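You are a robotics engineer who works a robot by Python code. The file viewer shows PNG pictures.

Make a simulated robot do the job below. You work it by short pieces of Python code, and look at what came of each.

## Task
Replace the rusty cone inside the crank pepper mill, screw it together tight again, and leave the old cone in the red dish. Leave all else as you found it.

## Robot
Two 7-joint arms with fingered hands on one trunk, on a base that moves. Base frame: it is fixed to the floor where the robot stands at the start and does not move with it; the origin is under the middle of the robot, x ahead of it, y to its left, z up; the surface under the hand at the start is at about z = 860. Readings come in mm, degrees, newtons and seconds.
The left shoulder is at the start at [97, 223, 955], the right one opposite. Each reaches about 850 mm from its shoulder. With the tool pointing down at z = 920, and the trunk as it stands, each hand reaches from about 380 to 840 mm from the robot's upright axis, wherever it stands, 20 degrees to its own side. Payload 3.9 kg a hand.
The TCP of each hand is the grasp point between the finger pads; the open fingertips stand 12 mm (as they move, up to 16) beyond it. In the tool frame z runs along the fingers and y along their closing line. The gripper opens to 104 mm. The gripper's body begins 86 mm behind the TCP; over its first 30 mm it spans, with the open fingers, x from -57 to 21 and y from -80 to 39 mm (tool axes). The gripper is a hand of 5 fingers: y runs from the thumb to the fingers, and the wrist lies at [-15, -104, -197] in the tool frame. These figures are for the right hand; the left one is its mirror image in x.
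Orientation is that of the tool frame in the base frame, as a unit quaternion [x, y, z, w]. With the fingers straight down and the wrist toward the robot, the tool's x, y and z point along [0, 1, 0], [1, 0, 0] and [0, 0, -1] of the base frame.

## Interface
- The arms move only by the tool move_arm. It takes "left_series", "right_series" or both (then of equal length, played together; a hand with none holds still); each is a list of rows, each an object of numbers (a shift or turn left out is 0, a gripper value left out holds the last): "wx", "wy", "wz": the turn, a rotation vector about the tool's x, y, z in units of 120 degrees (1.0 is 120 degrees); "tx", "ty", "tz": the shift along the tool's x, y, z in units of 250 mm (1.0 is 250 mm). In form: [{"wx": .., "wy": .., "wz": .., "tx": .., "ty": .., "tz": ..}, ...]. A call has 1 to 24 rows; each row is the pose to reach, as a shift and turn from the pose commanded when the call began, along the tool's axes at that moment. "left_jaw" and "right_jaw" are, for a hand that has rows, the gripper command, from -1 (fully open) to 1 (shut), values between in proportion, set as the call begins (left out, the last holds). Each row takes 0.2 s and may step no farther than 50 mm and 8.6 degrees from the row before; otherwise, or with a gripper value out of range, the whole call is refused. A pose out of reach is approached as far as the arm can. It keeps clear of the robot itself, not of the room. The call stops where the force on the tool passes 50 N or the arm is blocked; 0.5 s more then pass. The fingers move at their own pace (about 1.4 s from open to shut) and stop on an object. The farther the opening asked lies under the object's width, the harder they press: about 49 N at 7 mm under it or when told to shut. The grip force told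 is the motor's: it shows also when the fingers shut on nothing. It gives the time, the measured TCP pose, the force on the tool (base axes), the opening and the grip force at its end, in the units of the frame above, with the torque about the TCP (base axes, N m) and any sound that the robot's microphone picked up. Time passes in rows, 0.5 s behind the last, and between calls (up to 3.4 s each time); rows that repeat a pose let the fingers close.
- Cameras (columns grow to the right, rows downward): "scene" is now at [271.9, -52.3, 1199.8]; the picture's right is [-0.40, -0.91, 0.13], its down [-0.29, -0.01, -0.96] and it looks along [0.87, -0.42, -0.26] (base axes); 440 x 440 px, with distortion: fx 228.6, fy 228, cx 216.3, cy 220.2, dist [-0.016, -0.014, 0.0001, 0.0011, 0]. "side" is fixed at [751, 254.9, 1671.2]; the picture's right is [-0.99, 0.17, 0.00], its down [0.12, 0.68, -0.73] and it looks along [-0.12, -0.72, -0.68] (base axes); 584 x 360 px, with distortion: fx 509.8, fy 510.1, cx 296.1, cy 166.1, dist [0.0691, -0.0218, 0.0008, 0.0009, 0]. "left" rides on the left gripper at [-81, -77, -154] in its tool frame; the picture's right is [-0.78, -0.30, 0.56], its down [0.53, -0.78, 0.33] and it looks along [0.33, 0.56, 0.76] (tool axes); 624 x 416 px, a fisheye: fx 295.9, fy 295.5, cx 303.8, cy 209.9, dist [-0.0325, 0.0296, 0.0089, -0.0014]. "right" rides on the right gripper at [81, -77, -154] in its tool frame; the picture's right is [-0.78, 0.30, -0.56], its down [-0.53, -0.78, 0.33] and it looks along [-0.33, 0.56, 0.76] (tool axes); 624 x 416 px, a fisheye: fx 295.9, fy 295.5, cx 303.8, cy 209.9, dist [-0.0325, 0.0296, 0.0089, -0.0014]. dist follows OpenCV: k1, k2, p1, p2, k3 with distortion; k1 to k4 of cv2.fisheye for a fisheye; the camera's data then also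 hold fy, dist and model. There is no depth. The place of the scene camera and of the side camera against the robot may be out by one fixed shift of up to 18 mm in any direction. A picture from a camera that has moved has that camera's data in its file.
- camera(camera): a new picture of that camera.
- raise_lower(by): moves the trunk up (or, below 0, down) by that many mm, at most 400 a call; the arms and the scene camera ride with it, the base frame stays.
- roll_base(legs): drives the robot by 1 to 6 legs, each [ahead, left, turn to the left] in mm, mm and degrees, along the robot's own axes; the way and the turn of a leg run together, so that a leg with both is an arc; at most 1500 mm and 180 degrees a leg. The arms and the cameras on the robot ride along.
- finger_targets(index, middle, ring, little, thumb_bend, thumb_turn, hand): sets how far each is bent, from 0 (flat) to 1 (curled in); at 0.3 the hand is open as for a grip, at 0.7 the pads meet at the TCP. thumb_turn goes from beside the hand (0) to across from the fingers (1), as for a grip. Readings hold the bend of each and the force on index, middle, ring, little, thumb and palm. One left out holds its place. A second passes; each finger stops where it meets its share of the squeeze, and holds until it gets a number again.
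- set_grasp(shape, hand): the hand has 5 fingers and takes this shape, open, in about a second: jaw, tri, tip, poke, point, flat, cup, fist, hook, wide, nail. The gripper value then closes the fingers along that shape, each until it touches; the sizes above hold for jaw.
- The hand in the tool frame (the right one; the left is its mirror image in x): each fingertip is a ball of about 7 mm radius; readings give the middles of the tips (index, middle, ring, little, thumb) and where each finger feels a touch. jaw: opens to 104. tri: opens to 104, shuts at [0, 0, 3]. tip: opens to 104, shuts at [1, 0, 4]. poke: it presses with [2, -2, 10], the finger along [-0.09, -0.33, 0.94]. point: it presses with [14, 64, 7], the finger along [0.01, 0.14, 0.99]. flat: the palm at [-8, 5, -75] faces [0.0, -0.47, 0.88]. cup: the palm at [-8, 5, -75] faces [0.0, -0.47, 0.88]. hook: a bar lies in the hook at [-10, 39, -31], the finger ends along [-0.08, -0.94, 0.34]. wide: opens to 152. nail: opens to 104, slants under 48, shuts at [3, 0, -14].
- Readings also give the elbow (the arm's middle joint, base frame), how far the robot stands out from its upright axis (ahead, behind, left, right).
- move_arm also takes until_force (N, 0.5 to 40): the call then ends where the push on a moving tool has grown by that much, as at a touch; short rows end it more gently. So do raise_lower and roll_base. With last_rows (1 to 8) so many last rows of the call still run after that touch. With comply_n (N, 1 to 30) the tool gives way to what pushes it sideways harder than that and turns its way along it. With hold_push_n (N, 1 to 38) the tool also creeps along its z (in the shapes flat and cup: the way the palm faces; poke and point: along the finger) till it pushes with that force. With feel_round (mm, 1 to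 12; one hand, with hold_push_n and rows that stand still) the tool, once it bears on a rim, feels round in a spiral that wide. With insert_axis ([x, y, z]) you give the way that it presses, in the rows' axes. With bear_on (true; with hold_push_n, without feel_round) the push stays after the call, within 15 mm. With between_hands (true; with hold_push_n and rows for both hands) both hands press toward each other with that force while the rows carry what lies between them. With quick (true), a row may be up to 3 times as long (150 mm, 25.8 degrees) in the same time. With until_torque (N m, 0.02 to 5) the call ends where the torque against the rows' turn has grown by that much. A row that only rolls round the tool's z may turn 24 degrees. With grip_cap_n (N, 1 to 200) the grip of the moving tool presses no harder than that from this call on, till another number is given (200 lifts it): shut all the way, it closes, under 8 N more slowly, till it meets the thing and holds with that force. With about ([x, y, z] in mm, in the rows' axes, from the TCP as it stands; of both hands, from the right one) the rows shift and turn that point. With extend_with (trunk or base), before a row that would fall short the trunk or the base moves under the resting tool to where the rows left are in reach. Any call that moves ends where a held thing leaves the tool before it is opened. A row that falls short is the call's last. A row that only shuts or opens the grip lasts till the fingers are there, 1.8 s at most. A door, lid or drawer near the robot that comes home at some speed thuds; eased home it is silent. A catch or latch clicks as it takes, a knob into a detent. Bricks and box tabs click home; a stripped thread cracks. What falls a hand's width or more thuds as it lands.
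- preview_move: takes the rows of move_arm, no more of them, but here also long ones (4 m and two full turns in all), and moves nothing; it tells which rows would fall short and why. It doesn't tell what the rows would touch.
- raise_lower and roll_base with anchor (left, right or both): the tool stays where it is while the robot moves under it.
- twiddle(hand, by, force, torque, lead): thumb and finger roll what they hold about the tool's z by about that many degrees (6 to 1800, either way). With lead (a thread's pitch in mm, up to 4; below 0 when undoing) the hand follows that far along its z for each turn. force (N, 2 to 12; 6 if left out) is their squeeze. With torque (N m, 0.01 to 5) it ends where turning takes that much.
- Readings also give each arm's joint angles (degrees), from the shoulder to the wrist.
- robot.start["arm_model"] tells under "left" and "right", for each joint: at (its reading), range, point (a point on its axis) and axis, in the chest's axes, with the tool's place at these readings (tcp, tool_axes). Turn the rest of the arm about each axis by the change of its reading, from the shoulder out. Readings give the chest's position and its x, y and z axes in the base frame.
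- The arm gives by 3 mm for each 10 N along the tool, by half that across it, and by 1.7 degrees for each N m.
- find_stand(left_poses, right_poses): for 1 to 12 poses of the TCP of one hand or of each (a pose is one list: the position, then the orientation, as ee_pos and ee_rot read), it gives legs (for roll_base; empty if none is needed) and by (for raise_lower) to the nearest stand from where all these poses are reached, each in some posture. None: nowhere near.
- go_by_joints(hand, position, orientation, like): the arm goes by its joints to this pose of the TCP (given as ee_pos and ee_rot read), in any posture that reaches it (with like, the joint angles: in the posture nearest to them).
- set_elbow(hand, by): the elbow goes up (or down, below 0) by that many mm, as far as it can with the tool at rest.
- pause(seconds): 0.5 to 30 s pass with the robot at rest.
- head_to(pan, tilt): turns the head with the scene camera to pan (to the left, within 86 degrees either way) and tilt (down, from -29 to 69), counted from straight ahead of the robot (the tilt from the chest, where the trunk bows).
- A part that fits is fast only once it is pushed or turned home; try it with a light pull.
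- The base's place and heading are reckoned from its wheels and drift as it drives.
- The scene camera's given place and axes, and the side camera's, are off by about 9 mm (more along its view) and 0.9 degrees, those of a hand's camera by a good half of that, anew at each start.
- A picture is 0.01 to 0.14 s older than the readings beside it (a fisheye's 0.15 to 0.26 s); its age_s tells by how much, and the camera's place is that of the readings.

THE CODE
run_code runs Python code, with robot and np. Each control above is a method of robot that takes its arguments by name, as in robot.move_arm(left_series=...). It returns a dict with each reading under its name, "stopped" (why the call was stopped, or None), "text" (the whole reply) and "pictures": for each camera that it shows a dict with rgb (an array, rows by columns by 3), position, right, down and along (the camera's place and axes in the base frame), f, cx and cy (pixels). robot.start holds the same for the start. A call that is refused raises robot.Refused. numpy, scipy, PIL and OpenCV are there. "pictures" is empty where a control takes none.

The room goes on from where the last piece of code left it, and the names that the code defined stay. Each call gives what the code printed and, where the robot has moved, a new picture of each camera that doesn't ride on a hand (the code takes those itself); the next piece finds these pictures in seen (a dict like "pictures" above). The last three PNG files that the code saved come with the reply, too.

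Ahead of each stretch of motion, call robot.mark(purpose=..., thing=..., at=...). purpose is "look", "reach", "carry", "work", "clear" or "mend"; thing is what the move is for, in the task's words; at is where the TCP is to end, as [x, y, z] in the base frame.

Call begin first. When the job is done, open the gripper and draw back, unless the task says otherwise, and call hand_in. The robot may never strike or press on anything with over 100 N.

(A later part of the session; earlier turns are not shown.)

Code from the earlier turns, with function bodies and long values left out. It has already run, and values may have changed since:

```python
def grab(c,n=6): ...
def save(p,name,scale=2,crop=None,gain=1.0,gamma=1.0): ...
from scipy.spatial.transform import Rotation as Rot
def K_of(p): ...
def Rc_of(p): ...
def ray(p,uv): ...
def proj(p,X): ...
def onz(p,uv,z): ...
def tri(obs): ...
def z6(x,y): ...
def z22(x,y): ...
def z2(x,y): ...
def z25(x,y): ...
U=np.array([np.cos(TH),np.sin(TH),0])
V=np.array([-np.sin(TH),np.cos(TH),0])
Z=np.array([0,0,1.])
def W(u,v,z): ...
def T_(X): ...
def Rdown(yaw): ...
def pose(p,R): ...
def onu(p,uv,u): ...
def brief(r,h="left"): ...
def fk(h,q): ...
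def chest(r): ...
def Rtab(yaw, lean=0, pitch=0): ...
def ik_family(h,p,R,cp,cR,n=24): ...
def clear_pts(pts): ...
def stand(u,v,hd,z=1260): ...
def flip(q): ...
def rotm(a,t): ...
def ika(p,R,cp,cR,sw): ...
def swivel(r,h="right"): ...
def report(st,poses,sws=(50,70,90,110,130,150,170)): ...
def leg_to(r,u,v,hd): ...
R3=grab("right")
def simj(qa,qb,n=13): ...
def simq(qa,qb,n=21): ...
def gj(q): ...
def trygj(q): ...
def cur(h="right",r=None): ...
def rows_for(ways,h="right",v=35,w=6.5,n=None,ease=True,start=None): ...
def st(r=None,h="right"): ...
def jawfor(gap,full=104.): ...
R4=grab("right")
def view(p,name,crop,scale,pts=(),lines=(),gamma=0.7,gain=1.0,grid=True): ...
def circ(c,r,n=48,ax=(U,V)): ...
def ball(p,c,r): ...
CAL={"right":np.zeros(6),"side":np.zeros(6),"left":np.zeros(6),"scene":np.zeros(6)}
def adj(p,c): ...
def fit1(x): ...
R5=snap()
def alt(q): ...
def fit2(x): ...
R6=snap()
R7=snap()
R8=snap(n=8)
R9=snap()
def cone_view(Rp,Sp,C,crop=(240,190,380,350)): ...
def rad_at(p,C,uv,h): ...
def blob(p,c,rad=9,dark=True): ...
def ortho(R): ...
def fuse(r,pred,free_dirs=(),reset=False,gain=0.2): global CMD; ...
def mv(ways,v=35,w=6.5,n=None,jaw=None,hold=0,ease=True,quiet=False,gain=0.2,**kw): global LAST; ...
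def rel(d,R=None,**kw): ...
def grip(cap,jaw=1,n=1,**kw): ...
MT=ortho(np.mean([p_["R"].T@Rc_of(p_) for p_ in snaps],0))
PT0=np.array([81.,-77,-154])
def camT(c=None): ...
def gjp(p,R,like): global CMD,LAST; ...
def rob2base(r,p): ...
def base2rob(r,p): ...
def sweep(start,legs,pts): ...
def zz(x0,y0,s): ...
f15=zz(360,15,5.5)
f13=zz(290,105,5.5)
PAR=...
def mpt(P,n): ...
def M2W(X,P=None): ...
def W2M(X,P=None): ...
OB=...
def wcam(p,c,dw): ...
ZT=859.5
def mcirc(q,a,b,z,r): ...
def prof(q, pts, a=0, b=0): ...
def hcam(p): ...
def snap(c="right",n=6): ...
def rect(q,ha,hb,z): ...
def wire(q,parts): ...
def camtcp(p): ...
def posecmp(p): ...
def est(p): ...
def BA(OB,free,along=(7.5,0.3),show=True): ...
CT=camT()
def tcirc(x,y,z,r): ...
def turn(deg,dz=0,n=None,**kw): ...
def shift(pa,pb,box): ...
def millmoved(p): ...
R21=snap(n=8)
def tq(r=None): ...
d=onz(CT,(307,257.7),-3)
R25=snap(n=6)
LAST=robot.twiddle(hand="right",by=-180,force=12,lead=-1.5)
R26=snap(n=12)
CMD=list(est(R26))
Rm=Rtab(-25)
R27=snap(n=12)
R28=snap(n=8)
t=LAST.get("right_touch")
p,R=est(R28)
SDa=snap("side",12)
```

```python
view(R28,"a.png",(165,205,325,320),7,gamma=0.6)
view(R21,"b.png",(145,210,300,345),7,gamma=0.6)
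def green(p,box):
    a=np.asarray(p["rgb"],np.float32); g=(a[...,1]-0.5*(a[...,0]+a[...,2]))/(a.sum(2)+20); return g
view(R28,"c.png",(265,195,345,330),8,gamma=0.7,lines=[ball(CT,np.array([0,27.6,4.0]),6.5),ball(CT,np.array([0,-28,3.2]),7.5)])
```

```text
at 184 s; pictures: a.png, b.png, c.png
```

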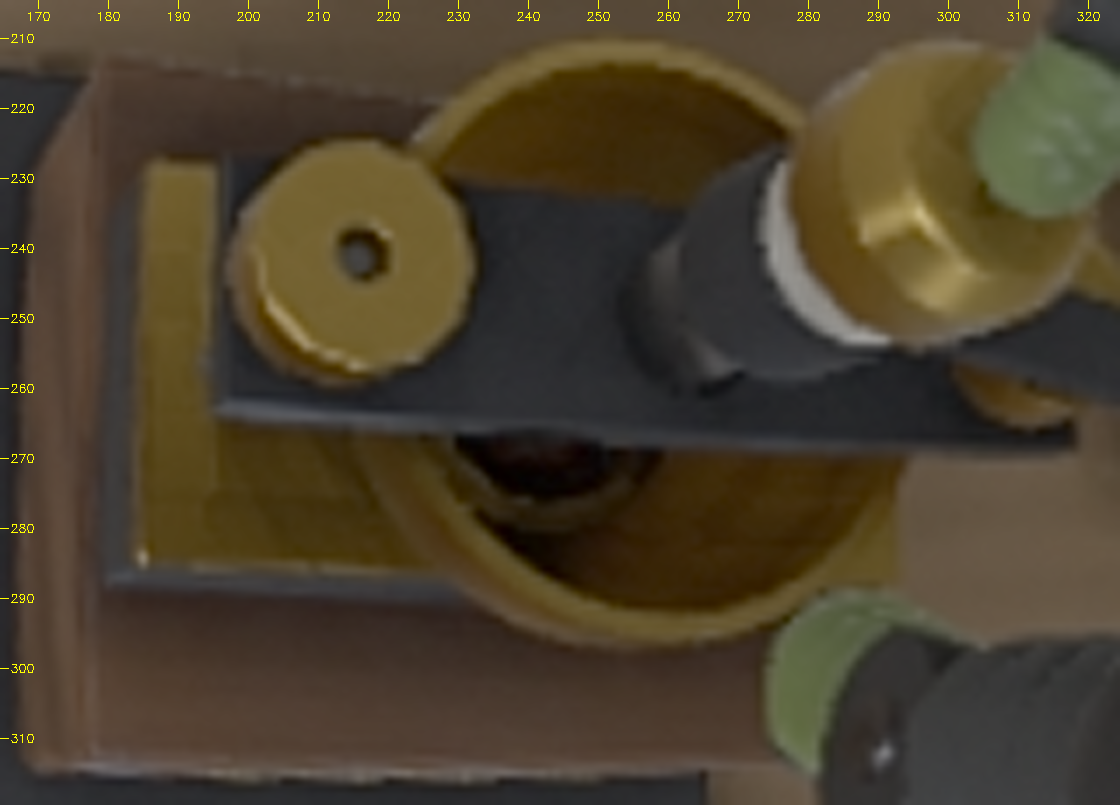

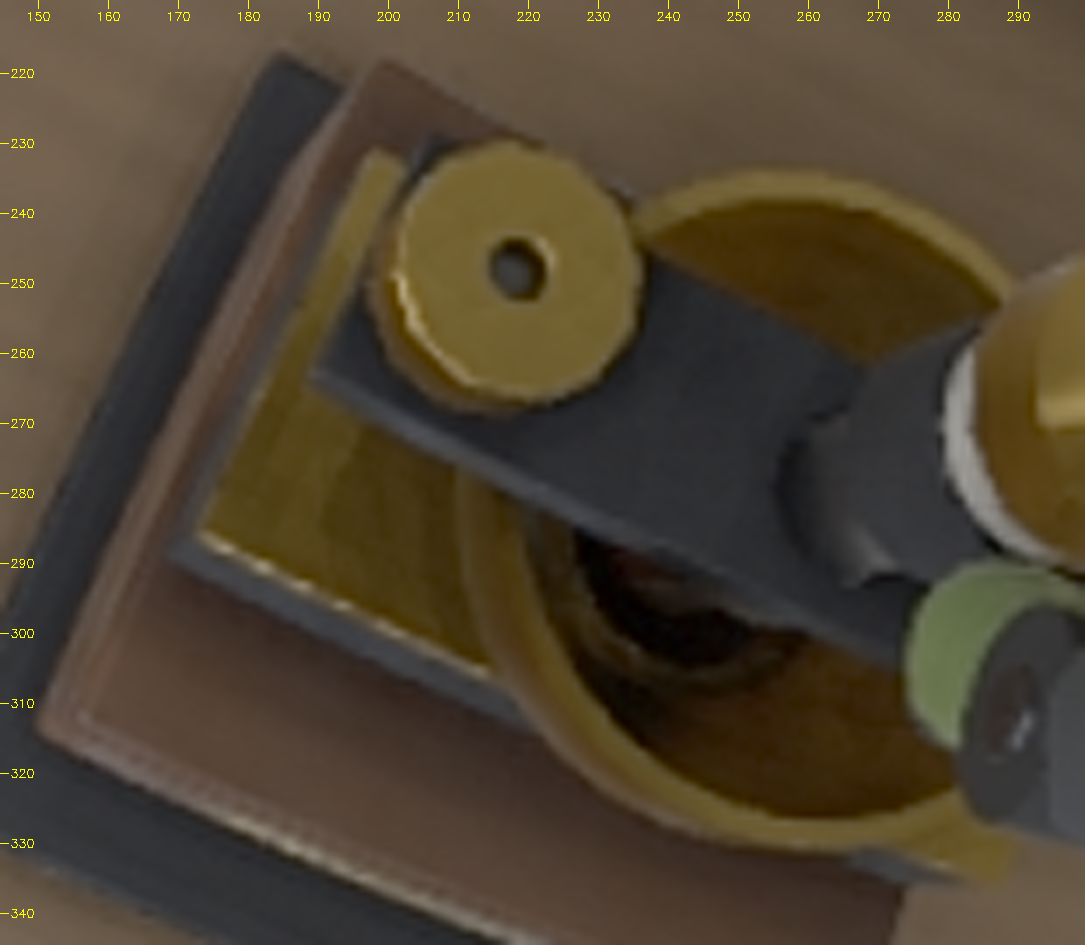

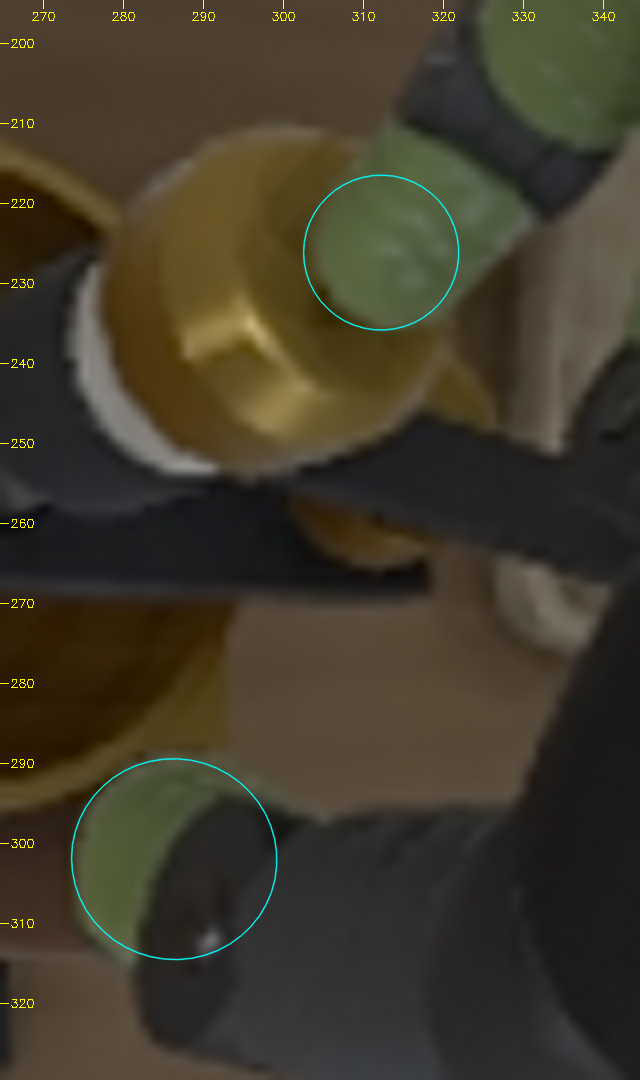

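```python
f28=zz(165,205,7); f21=zz(145,210,7)
def avgcam(p):
    q=dict(p); t,R=est(p); q["position"]=t+R@PT0
    for i,k in enumerate(("right","down","along")): q[k]=R@MT[:,i]
    return q
OB=[(n,avgcam(p) if k=="right" else p,k,o) for n,p,k,o in OB]
OB.append(("R28",avgcam(R28),"right",dict(fl_BL=f28(148,160),fl_FL=f28(139,561),gt_BL=f28(226,155),gt_FL=f28(218,402),gt_FR=f28(1076,440),nut_L=f28(365,254),rb_FL=f28(102,587))))
OB.append(("R21",avgcam(R21),"right",dict(fl_BL=f21(376,148),fl_FL=f21(198,538),gt_BL=f21(432,133),gt_FL=f21(313,372),nut_L=f21(521,270),rb_FL=f21(165,553),fl_FR=f21(1003,884))))
TP=[([0,0,-14.5],(317.2,255.2),2.0),([0,35,4.3],(316,215.7),1.5),([0,-35.5,2.7],(282.5,314),1.5),([0,27.6,4.0],(313.3,226),1.0),([0,-28,3.2],(286.3,302),1.0),([0,29.3,4.3],(313.5,223.5),1.0)]
for al in (4,8,12):
    Pn,cn,DW=BA(OB,PAR.keys(),along=(al,0.2),show=False)
    cs=[(adj(avgcam(p_),cn),uv) for p_,uv in ((R4,(254.4,256.4)),(R5,(269.3,264.7)),(R6,(304.2,260)),(R7,(318.7,255)))]+[(adj(R3,cn),(297,272.2))]
    X,e=tri(cs); X2,e2=tri([(adj(avgcam(R8),cn),(202,298.4)),(adj(avgcam(R9),cn),(302.6,261.5))])
    q=wcam(OB[0][1],cn,DW["R15"]); PP=dict(PAR); PAR.update(Pn)
    print("  cone top",T_(X),T_(X2),"dome apex",prof(q,[f15(1143,95)]),"plate",[W2M(onz(wcam(OB[i][1],cn,DW[nm]),pts,ZT))[:,1].mean().round(1) for i,nm,pts in ((0,"R15",[f15(80,272),f15(128,480),f15(172,685)]),(2,"R13",[f13(78,230),f13(79,500)]))],"dw",[np.round(DW[n][:3],1).tolist() for n in ("R15","R16","R21","R28")])
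    PAR.update(PP)
```

```text
{'u': 459.9, 'v': -234.0, 'th': 0.7, 'fa': 27.7, 'fb': 59.6, 'zf': 977.9, 'zr': 972.5, 'zb': 947.3, 'ba': 55.2, 'bb': 62.5, 'lb': 35.5, 'zl1': 927.1, 'zl0': 903.1, 'ga': 14.6, 'gb': 59.8, 'zg1': 1025.8, 'zg0': 1018.8, 's': 47.8, 'zn': 1041.1, 'zd': 1087.4, 'kb': -77.7, 'ka': -0.8, 'zk': 1080.4}
cal [-0.26, 3.25, 4.05, -0.04, 0.05, 0.26] [0.58, 0.71, 0.21, 0.16, 0.13, 0.14]
  cone top [ 527.4 -515.8  893.5] [ 480.6 -539.2  894.4] dome apex [(0.9, 1099.8)] plate [np.float64(61.3), np.float64(67.8)] dw [[0.0, 0.1, 0.1], [-0.4, -0.0, -0.3], [1.6, -0.0, -0.3], [0.2, -0.2, -0.2]]
{'u': 460.8, 'v': -236.1, 'th': 0.7, 'fa': 27.7, 'fb': 59.5, 'zf': 974.7, 'zr': 969.4, 'zb': 944.2, 'ba': 55.2, 'bb': 62.5, 'lb': 35.5, 'zl1': 924.0, 'zl0': 900.0, 'ga': 14.6, 'gb': 59.8, 'zg1': 1022.7, 'zg0': 1015.7, 's': 47.8, 'zn': 1037.9, 'zd': 1084.3, 'kb': -77.7, 'ka': -0.8, 'zk': 1077.2}
cal [-0.29, 3.87, 8.02, -0.04, 0.06, 0.28] [0.53, 0.62, 0.2, 0.15, 0.13, 0.14]
  cone top [ 528.  -515.9  892.9] [ 482.9 -539.7  891.3] dome apex [(0.8, 1096.6)] plate [np.float64(65.7), np.float64(69.8)] dw [[0.0, 0.1, 0.1], [-0.2, -0.0, -0.3], [0.7, -0.1, -0.3], [0.2, -0.1, -0.2]]
{'u': 461.7, 'v': -238.2, 'th': 0.7, 'fa': 27.7, 'fb': 59.5, 'zf': 971.6, 'zr': 966.3, 'zb': 941.1, 'ba': 55.2, 'bb': 62.5, 'lb': 35.5, 'zl1': 920.9, 'zl0': 896.9, 'ga': 14.6, 'gb': 59.8, 'zg1': 1019.5, 'zg0': 1012.5, 's': 47.8, 'zn': 1034.8, 'zd': 1081.1, 'kb': -77.8, 'ka': -0.8, 'zk': 1074.1}
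cal [-0.34, 4.59, 11.98, -0.02, 0.07, 0.27] [0.49, 0.64, 0.2, 0.15, 0.12, 0.13]
  cone top [ 528.4 -516.   892.5] [ 485.1 -540.2  888.2] dome apex [(0.8, 1093.4)] plate [np.float64(70.1), np.float64(71.9)] dw [[0.0, 0.1, 0.2], [0.1, 0.0, -0.3], [0.1, -0.2, -0.3], [0.4, -0.0, -0.2]]
at 184 s; pictures: none, as the robot has not moved
```

```python
PAR.update(Pn); CAL["right"]=cn; CT=camT()
def wire(q,parts):
    g=PAR; L=[]
    if "dome" in parts: L+=[mcirc(q,0,0,1069.7,14.3),mcirc(q,0,0,1081.3,14.3)]
    if "washer" in parts: L+=[mcirc(q,0,0,1069.5,10.8),mcirc(q,0,0,1060,10.8)]
    if "hub" in parts: L+=[mcirc(q,0,0,1059.8,12.5),mcirc(q,0,0,1042.7,12.5)]
    if "nuts" in parts: L+=[mcirc(q,0,s*g["s"],g["zn"],r_) for s in (1,-1) for r_ in (12.8,3)]
    if "bridge" in parts: L+=[rect(q,g["ga"],g["gb"],g["zg1"])]
    if "bowl" in parts: L+=[mcirc(q,0,0,1009.5,39)]
    if "flange" in parts: L+=[rect(q,g["fa"],g["fb"],g["zf"])]
    if "ring" in parts: L+=[rect(q,g["fa"],g["fb"],g["zr"])]
    if "box" in parts: L+=[rect(q,g["ba"],g["bb"],g["zb"])]
    return L
def wc(p): return adj(avgcam(p),CAL["right"])
robot.mark(purpose="reach",thing="dome nut of the pepper mill",at=list(M2W([0,0,1079])))
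r=mv([(CMD[0]+Z*12,None),(M2W([0,0,1118]),Rtab(-60))],v=15,w=8,gain=0)
LAST=robot.set_grasp(shape="tri",hand="right")
r=mv([(M2W([0,0,1095]),Rtab(-80)),(M2W([0,0,1079]),Rtab(-85))],v=10,w=6,hold=2,jaw=jawfor(42),gain=0)
R29=snap(n=8); posecmp(R29); z_=est(R29)[0][2]
view(R29,"a.png",(250,200,360,330),7,lines=[tcirc(0,0,z_-1069.7,14.3),tcirc(0,0,z_-1081.3,14.3),tcirc(0,0,z_-1060,10.8),tcirc(0,0,z_-1042.7,12.5)],gamma=0.7)
```

```text
t 185.3 stop: None | tcp [ 461.5 -239.7 1118.6] F [-0.6  0.1 -0.2] M [-0.02, 0.02, 0.03] gap 38.2 grip 0.0 ff [0.1, 0.0, 0.0, 0.0, 0.0, 0.1]
   q [75.1, 45.7, -50.3, 63.6, 33.7, -91.4, 57.5] sw 120 board 141 elbow [ 106.9 -154.5 1222.5] chestz 1269.6
   >> right joints allow a turn about the tool's z of: [50.0, -90.0]
t 188.3 stop: None | tcp [ 459.2 -238.8 1078.3] F [-0.6 -0.5 -0.1] M [0.01, 0.0, 0.01] gap 41.6 grip 0.1 ff [0.0, 0.0, 0.0, 0.0, 0.1, 0.1]
   q [74.9, 37.5, -51.4, 52.0, 24.6, -98.8, 77.7] sw 121 board 137 elbow [ 140.4 -123.3 1215.6] chestz 1269.6
   >> right joints allow a turn about the tool's z of: [20.0, -110.0]
cmd [ 461.7 -238.2 1079. ] meas [ 459.2 -238.8 1078.3] [0.22, 0.06, 0.01] cam [ 459.3 -237.9 1078.1] [0.29, 0.02, -0.05] fk [ 458.5 -237.7 1080.6]
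at 188 s; pictures: scene, side, a.png
```

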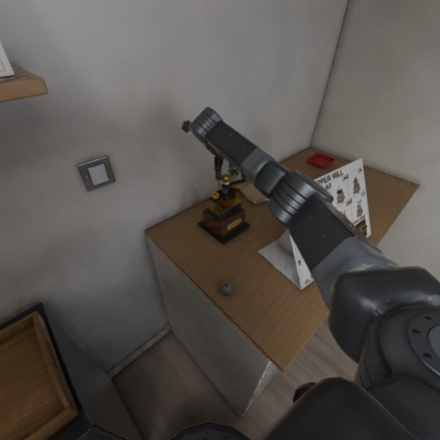

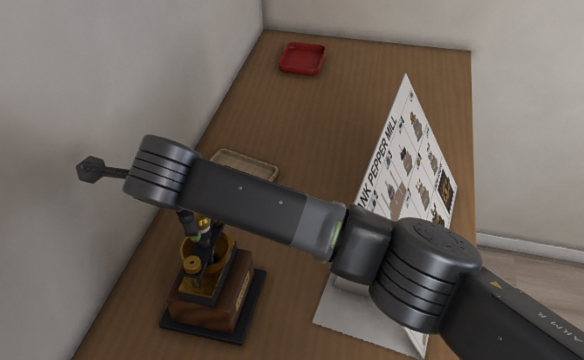

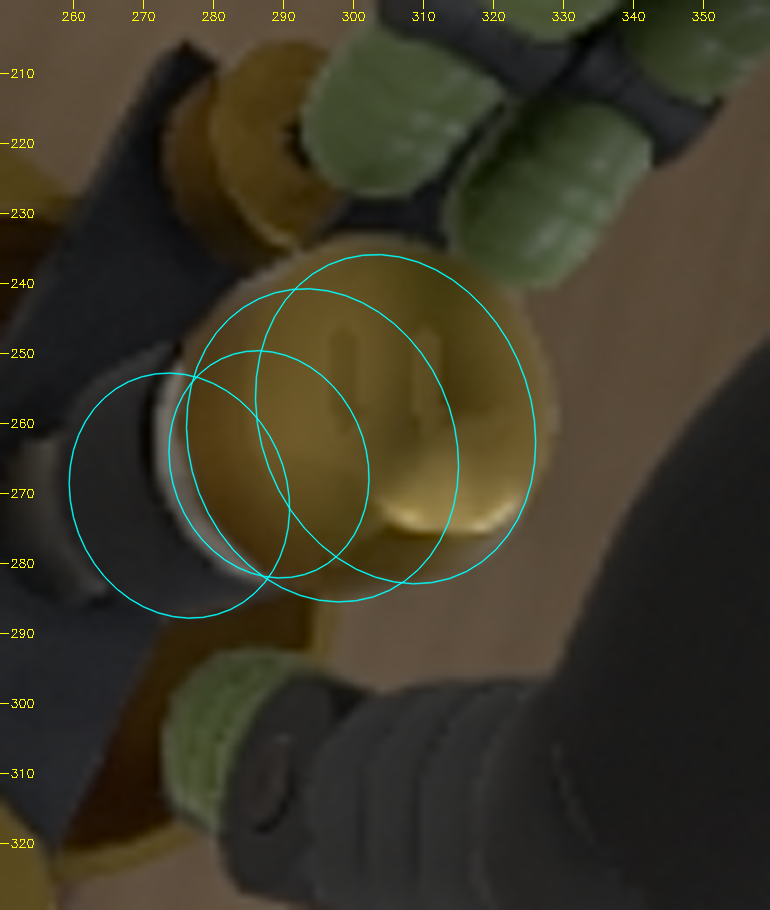

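```python
robot.mark(purpose="work",thing="dome nut of the pepper mill",at=list(CMD[0]))
grip(20,1,n=1)
for d_ in (-8,-12,-20,-30,-30):
    r=turn(d_,n=max(2,int(abs(d_)/8)),hold=1,quiet=True); tq()
    if np.hypot(*r["right_ft_force"][:2])>7: break
st()
R30=snap(n=6); posecmp(R30); view(R30,"a.png",(250,200,360,330),6,gamma=0.7)
```

```text
t 189.7 stop: None | tcp [ 459.1 -238.8 1078. ] F [-0.6  0.8  0. ] M [-0.02, -0.04, -0.01] gap 21.6 grip 19.9 ff [10.2, 7.2, 0.0, 0.1, 18.0, 0.1]
   q [74.9, 37.4, -51.4, 51.9, 24.6, -98.7, 77.6] sw 121 board 137 elbow [ 138.6 -122.6 1211.6] chestz 1269.6
   >> right_touch: [[8.2, 13.8, 4.4], [-6.9, 13.4, 2.2], -, -, [-0.1, -14.1, 3.2]]
   >> right joints allow a turn about the tool's z of: [20.0, -110.0]
   tips [9.0, 17.8, 4.0] [-0.6, -18.6, 3.3]
   Mz -0.02 F [-2.7, -0.6, 0.7] gap 19.8 grip 20.0 [9.4, 9.6] 18.5 tips x [10.2, -9.6, 2.5] None []
   Mz -0.2 F [-4.1, -1.2, -0.1] gap 19.0 grip 19.8 [9.8, 12.8] 19.3 tips x [8.9, -9.1, 4.9] None []
   Mz -0.02 F [3.1, -0.3, -0.8] gap 19.4 grip 20.3 [10.1, 13.4] 17.8 tips x [9.5, -8.0, -6.6] None []
   Mz 0.0 F [0.3, -1.0, 0.2] gap 19.5 grip 20.2 [11.6, 12.7] 18.3 tips x [10.2, -7.5, -0.7] None []
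   Mz -0.06 F [2.9, -3.0, -0.5] gap 20.1 grip 19.9 [10.7, 13.5] 18.0 tips x [10.2, -7.5, 0.3] None []
t 195.0 stop: None | tcp [ 460.9 -239.8 1079.2] F [ 2.9 -3.  -0.5] M [0.01, -0.02, -0.06] gap 20.1 grip 19.9 ff [10.7, 13.5, 0.0, 0.1, 18.0, 0.0]
   q [70.5, 49.0, -40.2, 46.8, 76.1, -73.4, -33.9] sw 127 board 111 elbow [  86.4 -168.7 1212.3] chestz 1272.3
   >> right_touch: [[7.4, 13.1, 3.6], [-5.2, 13.7, 4.8], -, -, [-0.3, -14.4, 3.5]]
   >> right joints allow a turn about the tool's z of: [120.0, -20.0]
cmd [ 461.7 -238.2 1079. ] meas [ 460.9 -239.8 1079.2] [0.0, 0.0, -0.24] cam [ 460.9 -239.2 1079.5] [-0.12, -0.14, -0.25] fk [ 458.1 -238.5 1081.1]
at 195 s; pictures: scene, side, a.png
```

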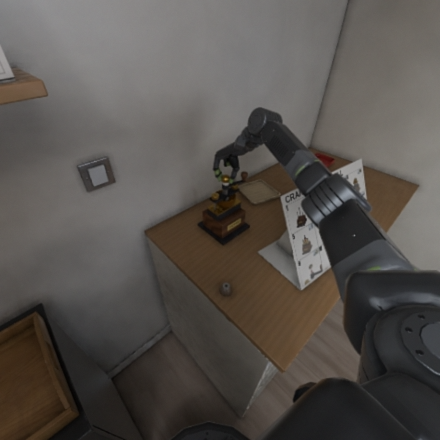

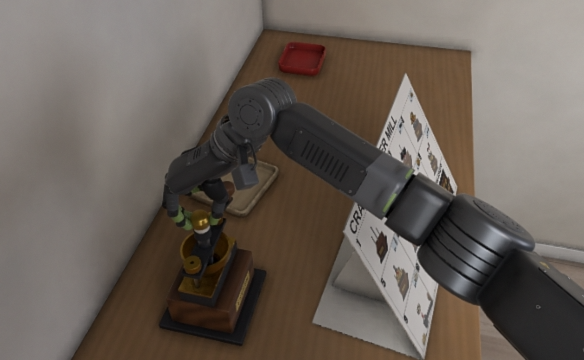

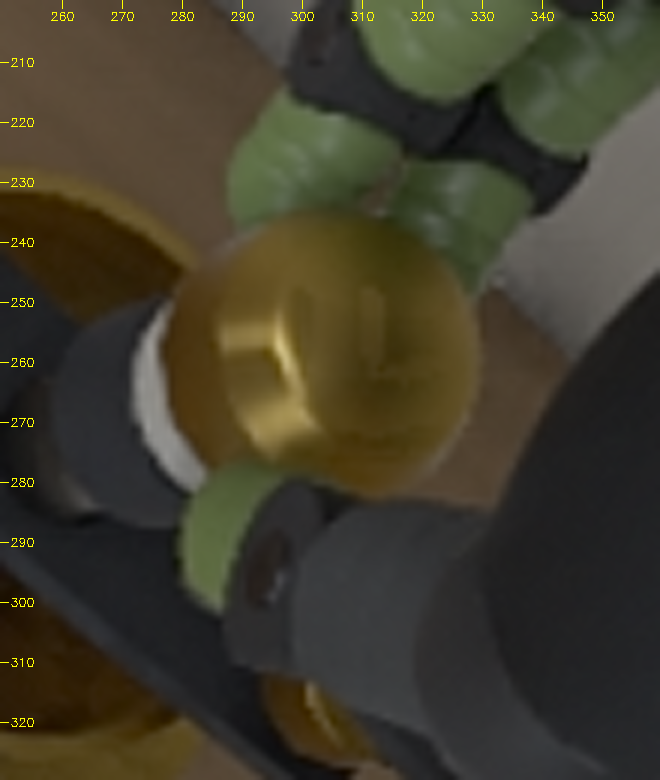

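```python
def Rz(R,deg): return R@Rot.from_euler("z",deg,degrees=True).as_matrix()
def yaw_now(): y=CMD[1][:,1]; return np.degrees(np.arctan2(y@V,y@U))
def roll_to(yaw,p=None,pre=0,post=0,step=20,**kw):
    global LAST,CMD
    p0,R0=CMD; p=p0 if p is None else np.array(p,float); d=-(yaw-yaw_now()); n=max(1,int(np.ceil(abs(d)/step)))
    t=R0.T@(p-p0)/250; rows=[dict(tx=0.)]*pre
    for i in range(1,n+1):
        s=i/n; rows.append(dict(tx=float(t[0]*s),ty=float(t[1]*s),tz=float(t[2]*s),wz=float(d*s/120)))
    rows+=[rows[-1]]*post
    LAST=robot.move_arm(right_series=rows,**kw)
    if LAST["stopped"] or "out of reach" in LAST["text"]:
        pm,Rm_=cur(); y=Rm_[:,1]; ym=np.degrees(np.arctan2(y@V,y@U)); s=(ym-yaw_now())/(yaw-yaw_now()); CMD=[p0+(p-p0)*np.clip(s,0,1),Rz(R0,d*s)]
    else: CMD=[p,Rz(R0,d)]
    return LAST
def stroke(y0,y1,p0,p1,cap=12,gap=38,**kw):
    r=roll_to(y0,p0,pre=2,right_jaw=jawfor(gap)); assert r["stopped"] is None and "out of reach" not in r["text"],r["text"]
    r=roll_to(y1,p1,pre=3,step=17,right_jaw=1.,grip_cap_n=cap,**kw); print("t",r["time"],T_(cur()[0]),end=""); tq(); return r
zt=1079.3
for i in range(3):
    r=stroke(-90,20,M2W([0,0,zt]),M2W([0,0,zt+0.6])); zt+=0.5
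    if np.hypot(*r["right_ft_force"][:2])>7: break
R31=snap(n=8); posecmp(R31); view(R31,"a.png",(250,200,360,330),6,gamma=0.7)
```

```text
t 201.7 [ 461.8 -238.2 1079.2]   Mz 0.0 F [0.3, -1.9, -1.0] gap 22.6 grip 12.0 [5.6, 6.5] 11.4 tips x [8.2, -9.4, 0.4] None []
t 208.0 [ 462.1 -238.4 1081.6]   Mz -0.05 F [2.2, -3.0, 0.5] gap 23.3 grip 12.3 [6.1, 6.8] 10.5 tips x [9.6, -9.3, -0.4] None []
t 214.8 [ 461.4 -240.3 1079.9]   Mz -0.02 F [2.9, -0.4, -0.4] gap 21.6 grip 12.0 [6.5, 7.5] 10.2 tips x [8.5, -9.9, -1.0] None []
cmd [ 461.7 -238.2 1080.9] meas [ 461.4 -240.3 1079.9] [0.11, -0.05, 0.04] cam [ 460.7 -238.6 1080.7] [0.08, -0.15, -0.05] fk [ 460.4 -238.7 1081.5]
at 215 s; pictures: scene, side, a.png
```

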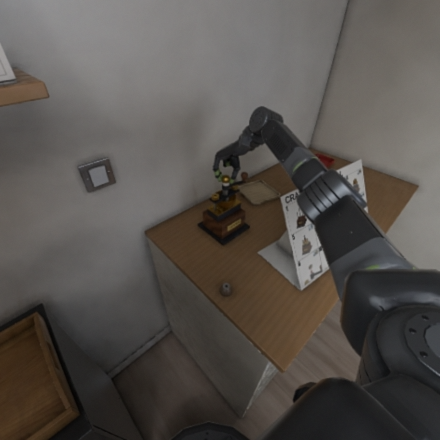

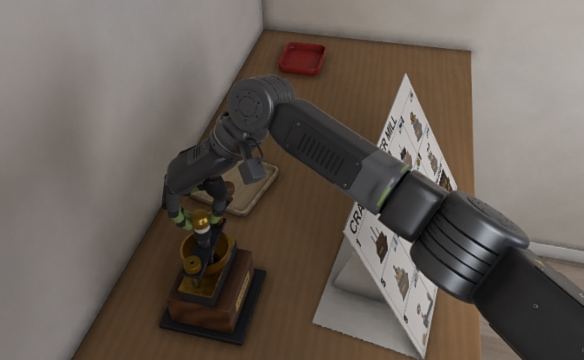

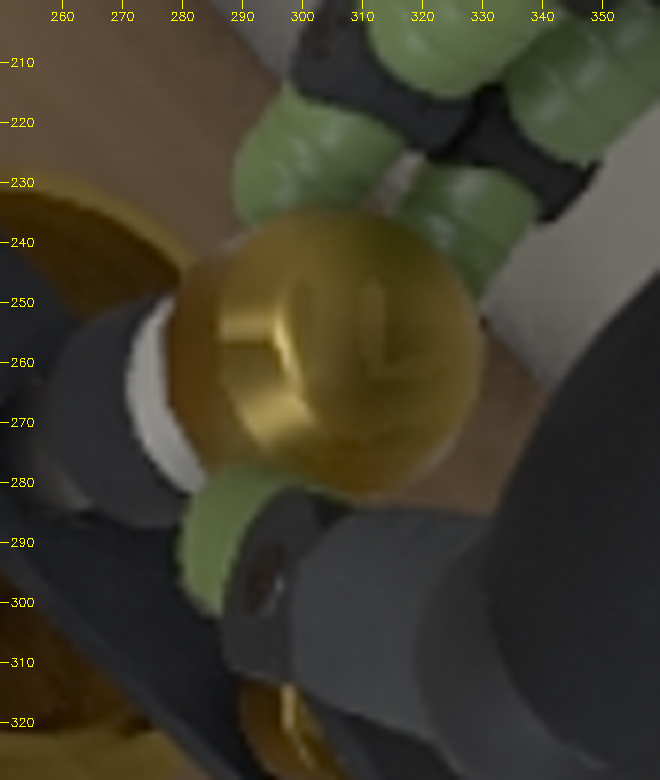

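```python
def edges(p,y0,y1,x0,x1):
    a=np.asarray(p["rgb"],np.float32)[y0:y1,x0:x1].mean(0); b=a[:,2]; m=(b.max()+np.percentile(b,20))/2; xs=[]
    for i in range(len(b)-1):
        if (b[i]-m)*(b[i+1]-m)<0: xs.append(round(x0+i+float((m-b[i])/(b[i+1]-b[i])),2))
    return xs
print(edges(R30,262,266,262,284),edges(R31,262,266,262,284))
NT=430
for i in range(4):
    r=stroke(-90,20,M2W([0,0,zt]),M2W([0,0,zt+4]),cap=14,post=2); NT+=110; zt+=0.45
    R31=snap(n=4); print(NT,edges(R31,262,266,258,286),r.get("right_mean force"))
    if r["right_ft_force"][2]>-2.0 or np.hypot(*r["right_ft_force"][:2])>7: break
view(R31,"a.png",(250,200,360,330),6,gamma=0.7)
```

```text
[271.68, 276.89] [270.6, 276.83]
t 220.8 [ 462.9 -240.  1081.3]   Mz -0.03 F [1.3, -2.2, -5.3] gap 20.9 grip 13.8 [6.8, 6.8] 11.5 tips x [9.3, -9.6, -0.7] None []
540 [268.01, 273.56] [-0.12, -2.12, -4.61]
t 227.6 [ 462.6 -239.1 1081. ]   Mz -0.05 F [2.4, -0.2, -3.4] gap 20.4 grip 14.0 [6.4, 7.3] 11.3 tips x [9.2, -9.1, -0.7] None []
650 [270.35, 276.62] [1.44, -0.56, -2.05]
t 233.8 [ 461.9 -240.  1083.4]   Mz 0.0 F [-0.1, 2.2, -7.6] gap 19.9 grip 14.4 [8.3, 5.4] 12.0 tips x [9.7, -9.1, 1.1] None []
760 [268.8, 274.74] [0.3, 1.52, -6.52]
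t 241.3 [ 462.  -238.6 1083. ]   Mz -0.05 F [1.2, 2.4, -7.4] gap 18.3 grip 13.8 [8.2, 6.3] 11.9 tips x [10.3, -7.1, 1.5] None []
870 [268.79, 275.4] [0.15, 1.15, -6.01]
at 241 s; pictures: scene, side, a.png
```

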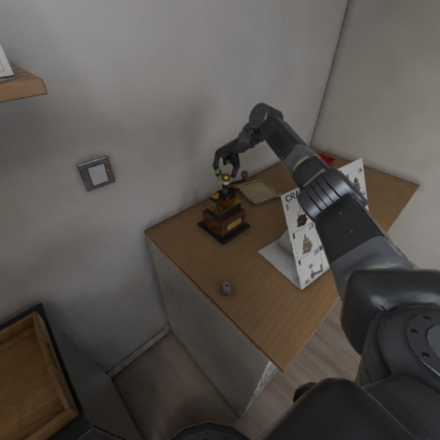

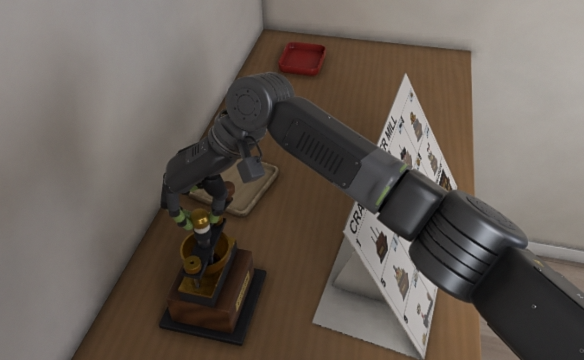

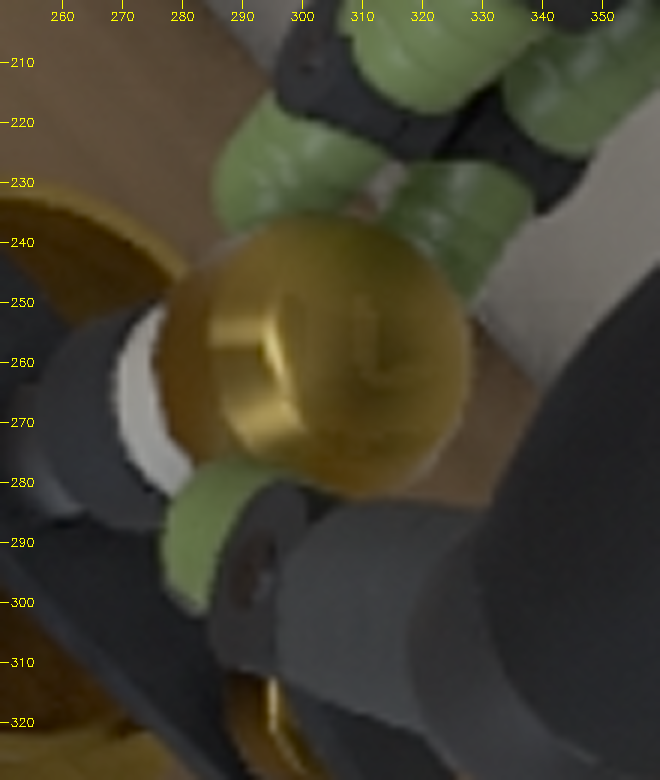

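```python
zt=1081.5
for i in range(6):
    r=stroke(-92,20,M2W([0,0,zt]),M2W([0,0,zt+3.5]),cap=14,post=2); NT+=112; zt+=0.38
    R31=snap(n=4); print(NT,edges(R31,262,266,258,286),r.get("right_mean force"))
    if r["right_ft_force"][2]>-2.0 or np.hypot(*r["right_ft_force"][:2])>7: break
view(R31,"a.png",(250,200,360,330),6,gamma=0.7)
```

```text
t 248.5 [ 460.4 -239.6 1082.2]   Mz -0.02 F [-2.2, 1.5, -3.4] gap 20.4 grip 14.4 [6.2, 6.6] 13.1 tips x [8.8, -8.4, 1.3] None []
982 [270.17, 277.14] [-1.92, 2.74, -2.41]
t 254.7 [ 461.6 -239.2 1082.1]   Mz 0.03 F [-0.5, 2.4, -2.9] gap 22.1 grip 13.7 [6.9, 5.8] 12.5 tips x [9.4, -10.5, 1.1] None []
1094 [269.43, 277.06] [-0.31, 2.16, -2.13]
t 261.4 [ 462.4 -239.8 1082.7]   Mz 0.0 F [-1.4, 2.1, -3.5] gap 20.7 grip 14.0 [7.0, 5.9] 12.2 tips x [9.0, -10.3, -0.8] None []
1206 [268.96, 276.52] [-0.08, 2.0, -3.14]
t 268.5 [ 463.  -239.5 1083.9]   Mz -0.02 F [-0.7, 1.6, -4.5] gap 20.9 grip 14.0 [5.8, 7.0] 11.9 tips x [9.4, -9.2, 0.9] None []
1318 [268.16, 275.85] [-0.51, 1.75, -4.53]
t 275.4 [ 461.9 -238.7 1083.3]   Mz -0.06 F [-0.4, 2.8, -4.2] gap 19.2 grip 14.2 [7.2, 6.7] 12.8 tips x [9.3, -8.8, 1.0] None []
1430 [268.02, 275.86] [-0.04, 2.33, -3.45]
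t 282.9 [ 462.1 -238.7 1085.2]   Mz -0.03 F [0.8, 0.4, -1.6] gap 23.1 grip 14.0 [7.0, 7.0] 12.5 tips x [8.7, -7.1, -0.4] None []
1542 [266.62, 275.27] [-0.11, -0.72, -1.22]
at 283 s; pictures: scene, side, a.png
```

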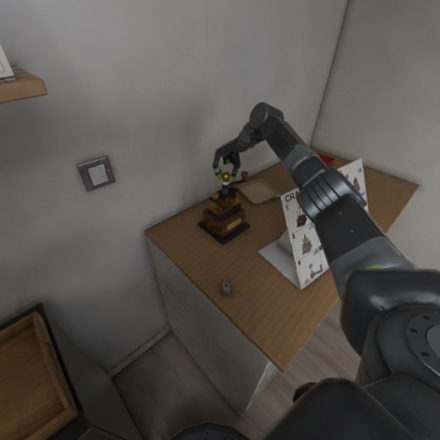

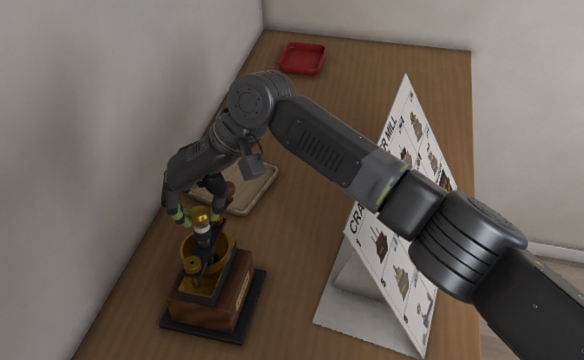

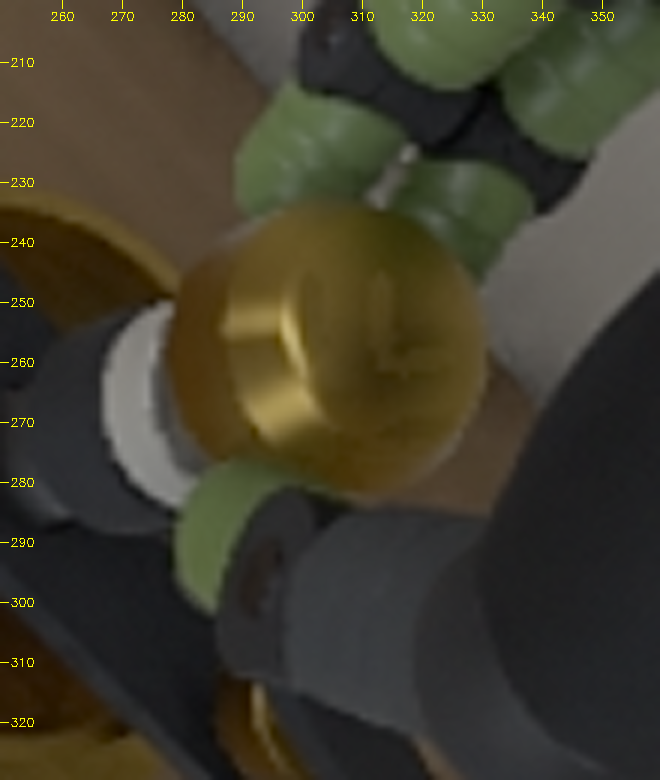

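```python
import inspect
st()
R32=snap("right"); save(R32,"r32.png",scale=2,gamma=0.8)
S=grab("side",4); save(S,"s.png",scale=2,gamma=0.8)
C=grab("scene",4); save(C,"c.png",scale=2,gamma=0.8)
```

```text
t 282.9 stop: None | tcp [ 462.1 -238.7 1085.2] F [ 0.8  0.4 -1.6] M [0.0, 0.06, -0.03] gap 23.1 grip 14.0 ff [7.0, 7.0, 0.0, 0.0, 12.5, 0.0]
   q [73.8, 47.1, -40.1, 40.9, 77.9, -76.4, -42.1] sw 129 board 116 elbow [ 101.8 -159.5 1222. ] chestz 1270.5
   >> right_touch: [[6.4, 13.8, 3.8], [-7.0, 12.8, 3.2], -, -, [1.1, -14.1, 3.3]]
   >> right joints allow a turn about the tool's z of: [130.0, -10.0]
at 283 s; pictures: r32.png, s.png, c.png
```

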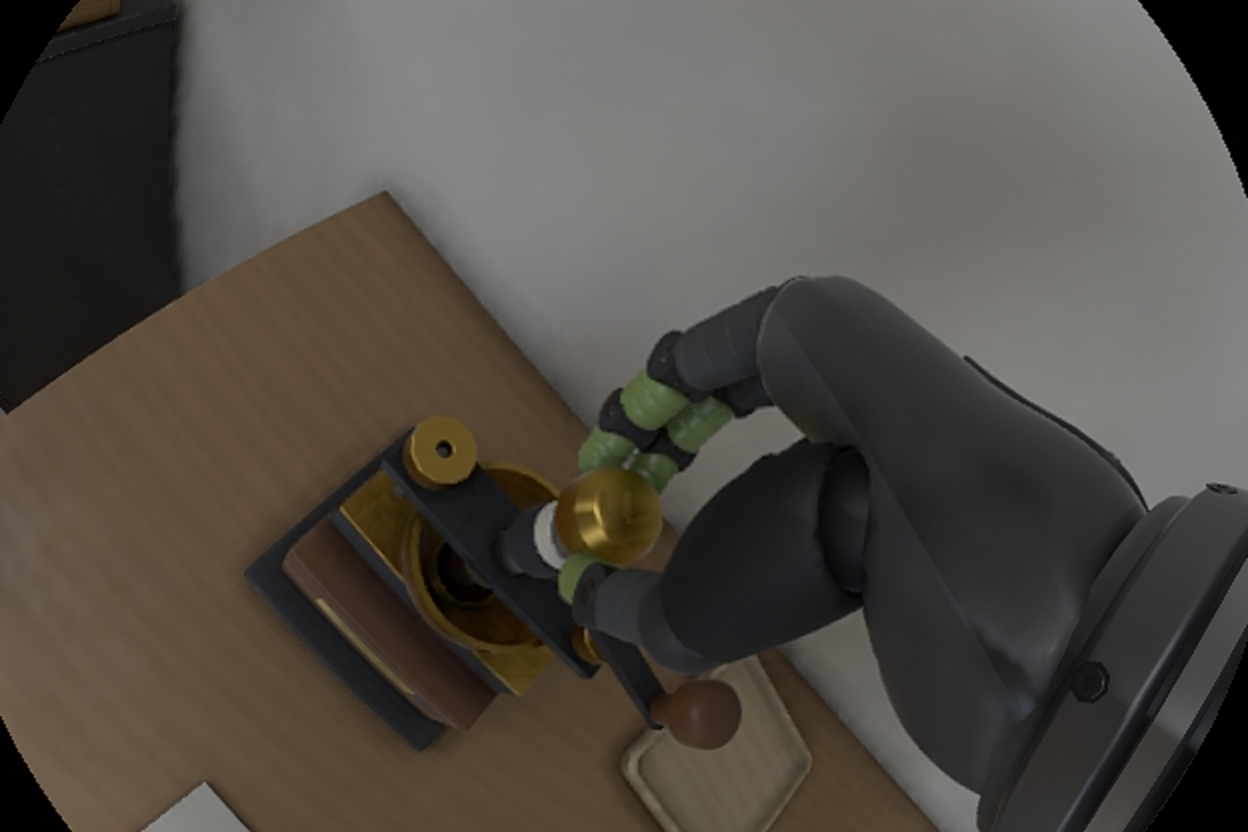

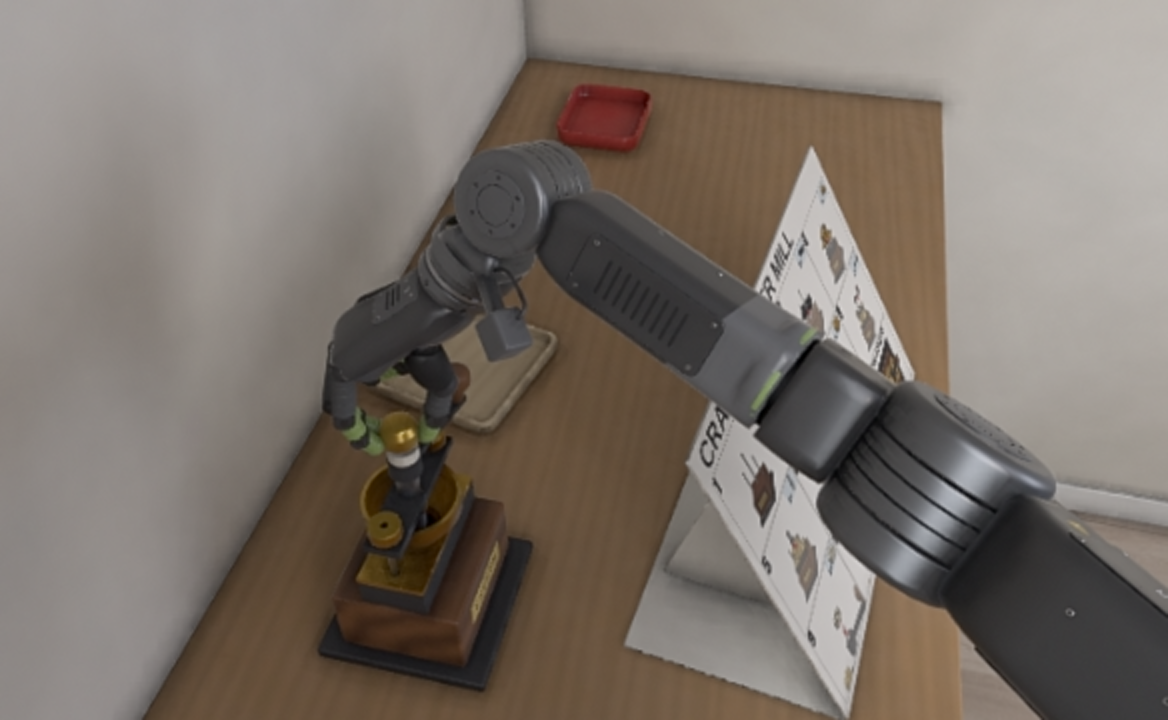

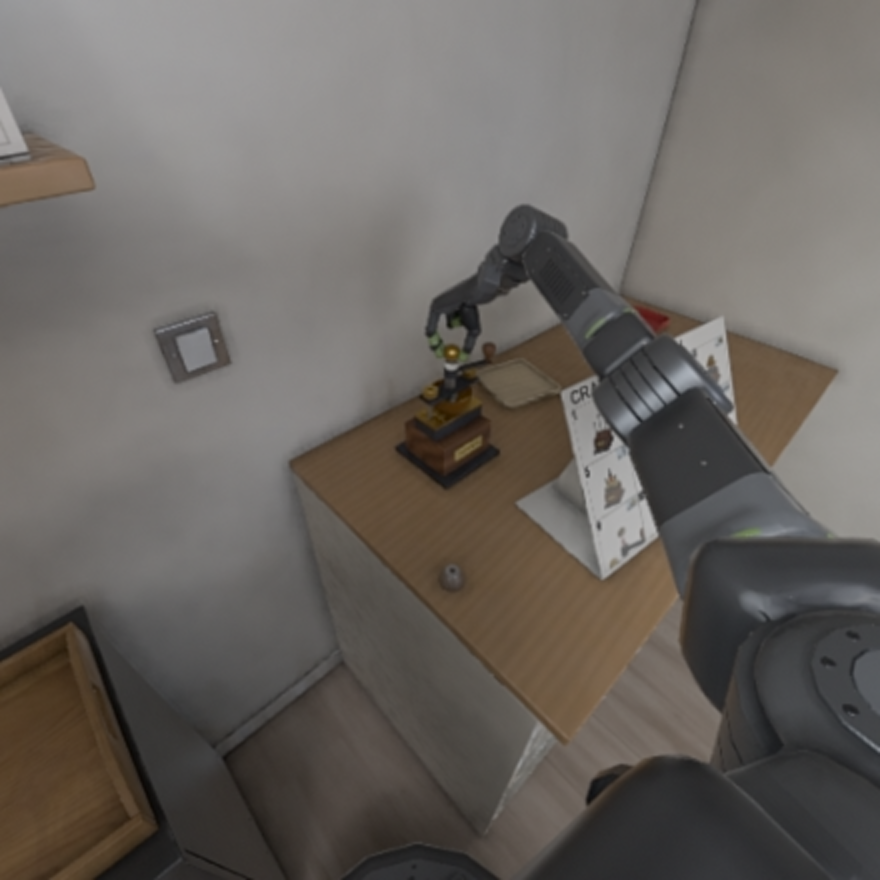

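```python
robot.mark(purpose="carry",thing="dome nut of the pepper mill",at=W(550,-25,872).tolist())
r=rel([0,0,18],n=4,ease=False,until_force=3.5)
R33=snap("right"); view(R33,"r33.png",(190,180,400,390),5,gamma=0.7)
S=grab("side",4); view(S,"s.png",(150,170,270,330),6,gamma=0.8)
```

```text
t 284.8 stop: None | tcp [ 459.8 -239.6 1104.4] F [-1.8  0.6 -1.3] M [0.03, 0.01, 0.0] gap 23.1 grip 14.1 ff [6.9, 6.6, 0.0, 0.1, 12.7, 0.0]
   q [76.0, 47.1, -40.2, 41.0, 77.0, -78.3, -41.1] sw 130 board 129 elbow [  97.3 -158.6 1228.7] chestz 1270.5
   >> right_touch: [[6.3, 13.3, 4.1], [-6.8, 12.7, 4.0], -, -, [0.9, -14.3, 2.1]]
   >> right joints allow a turn about the tool's z of: [130.0, -10.0]
at 285 s; pictures: scene, side, r33.png, s.png
```

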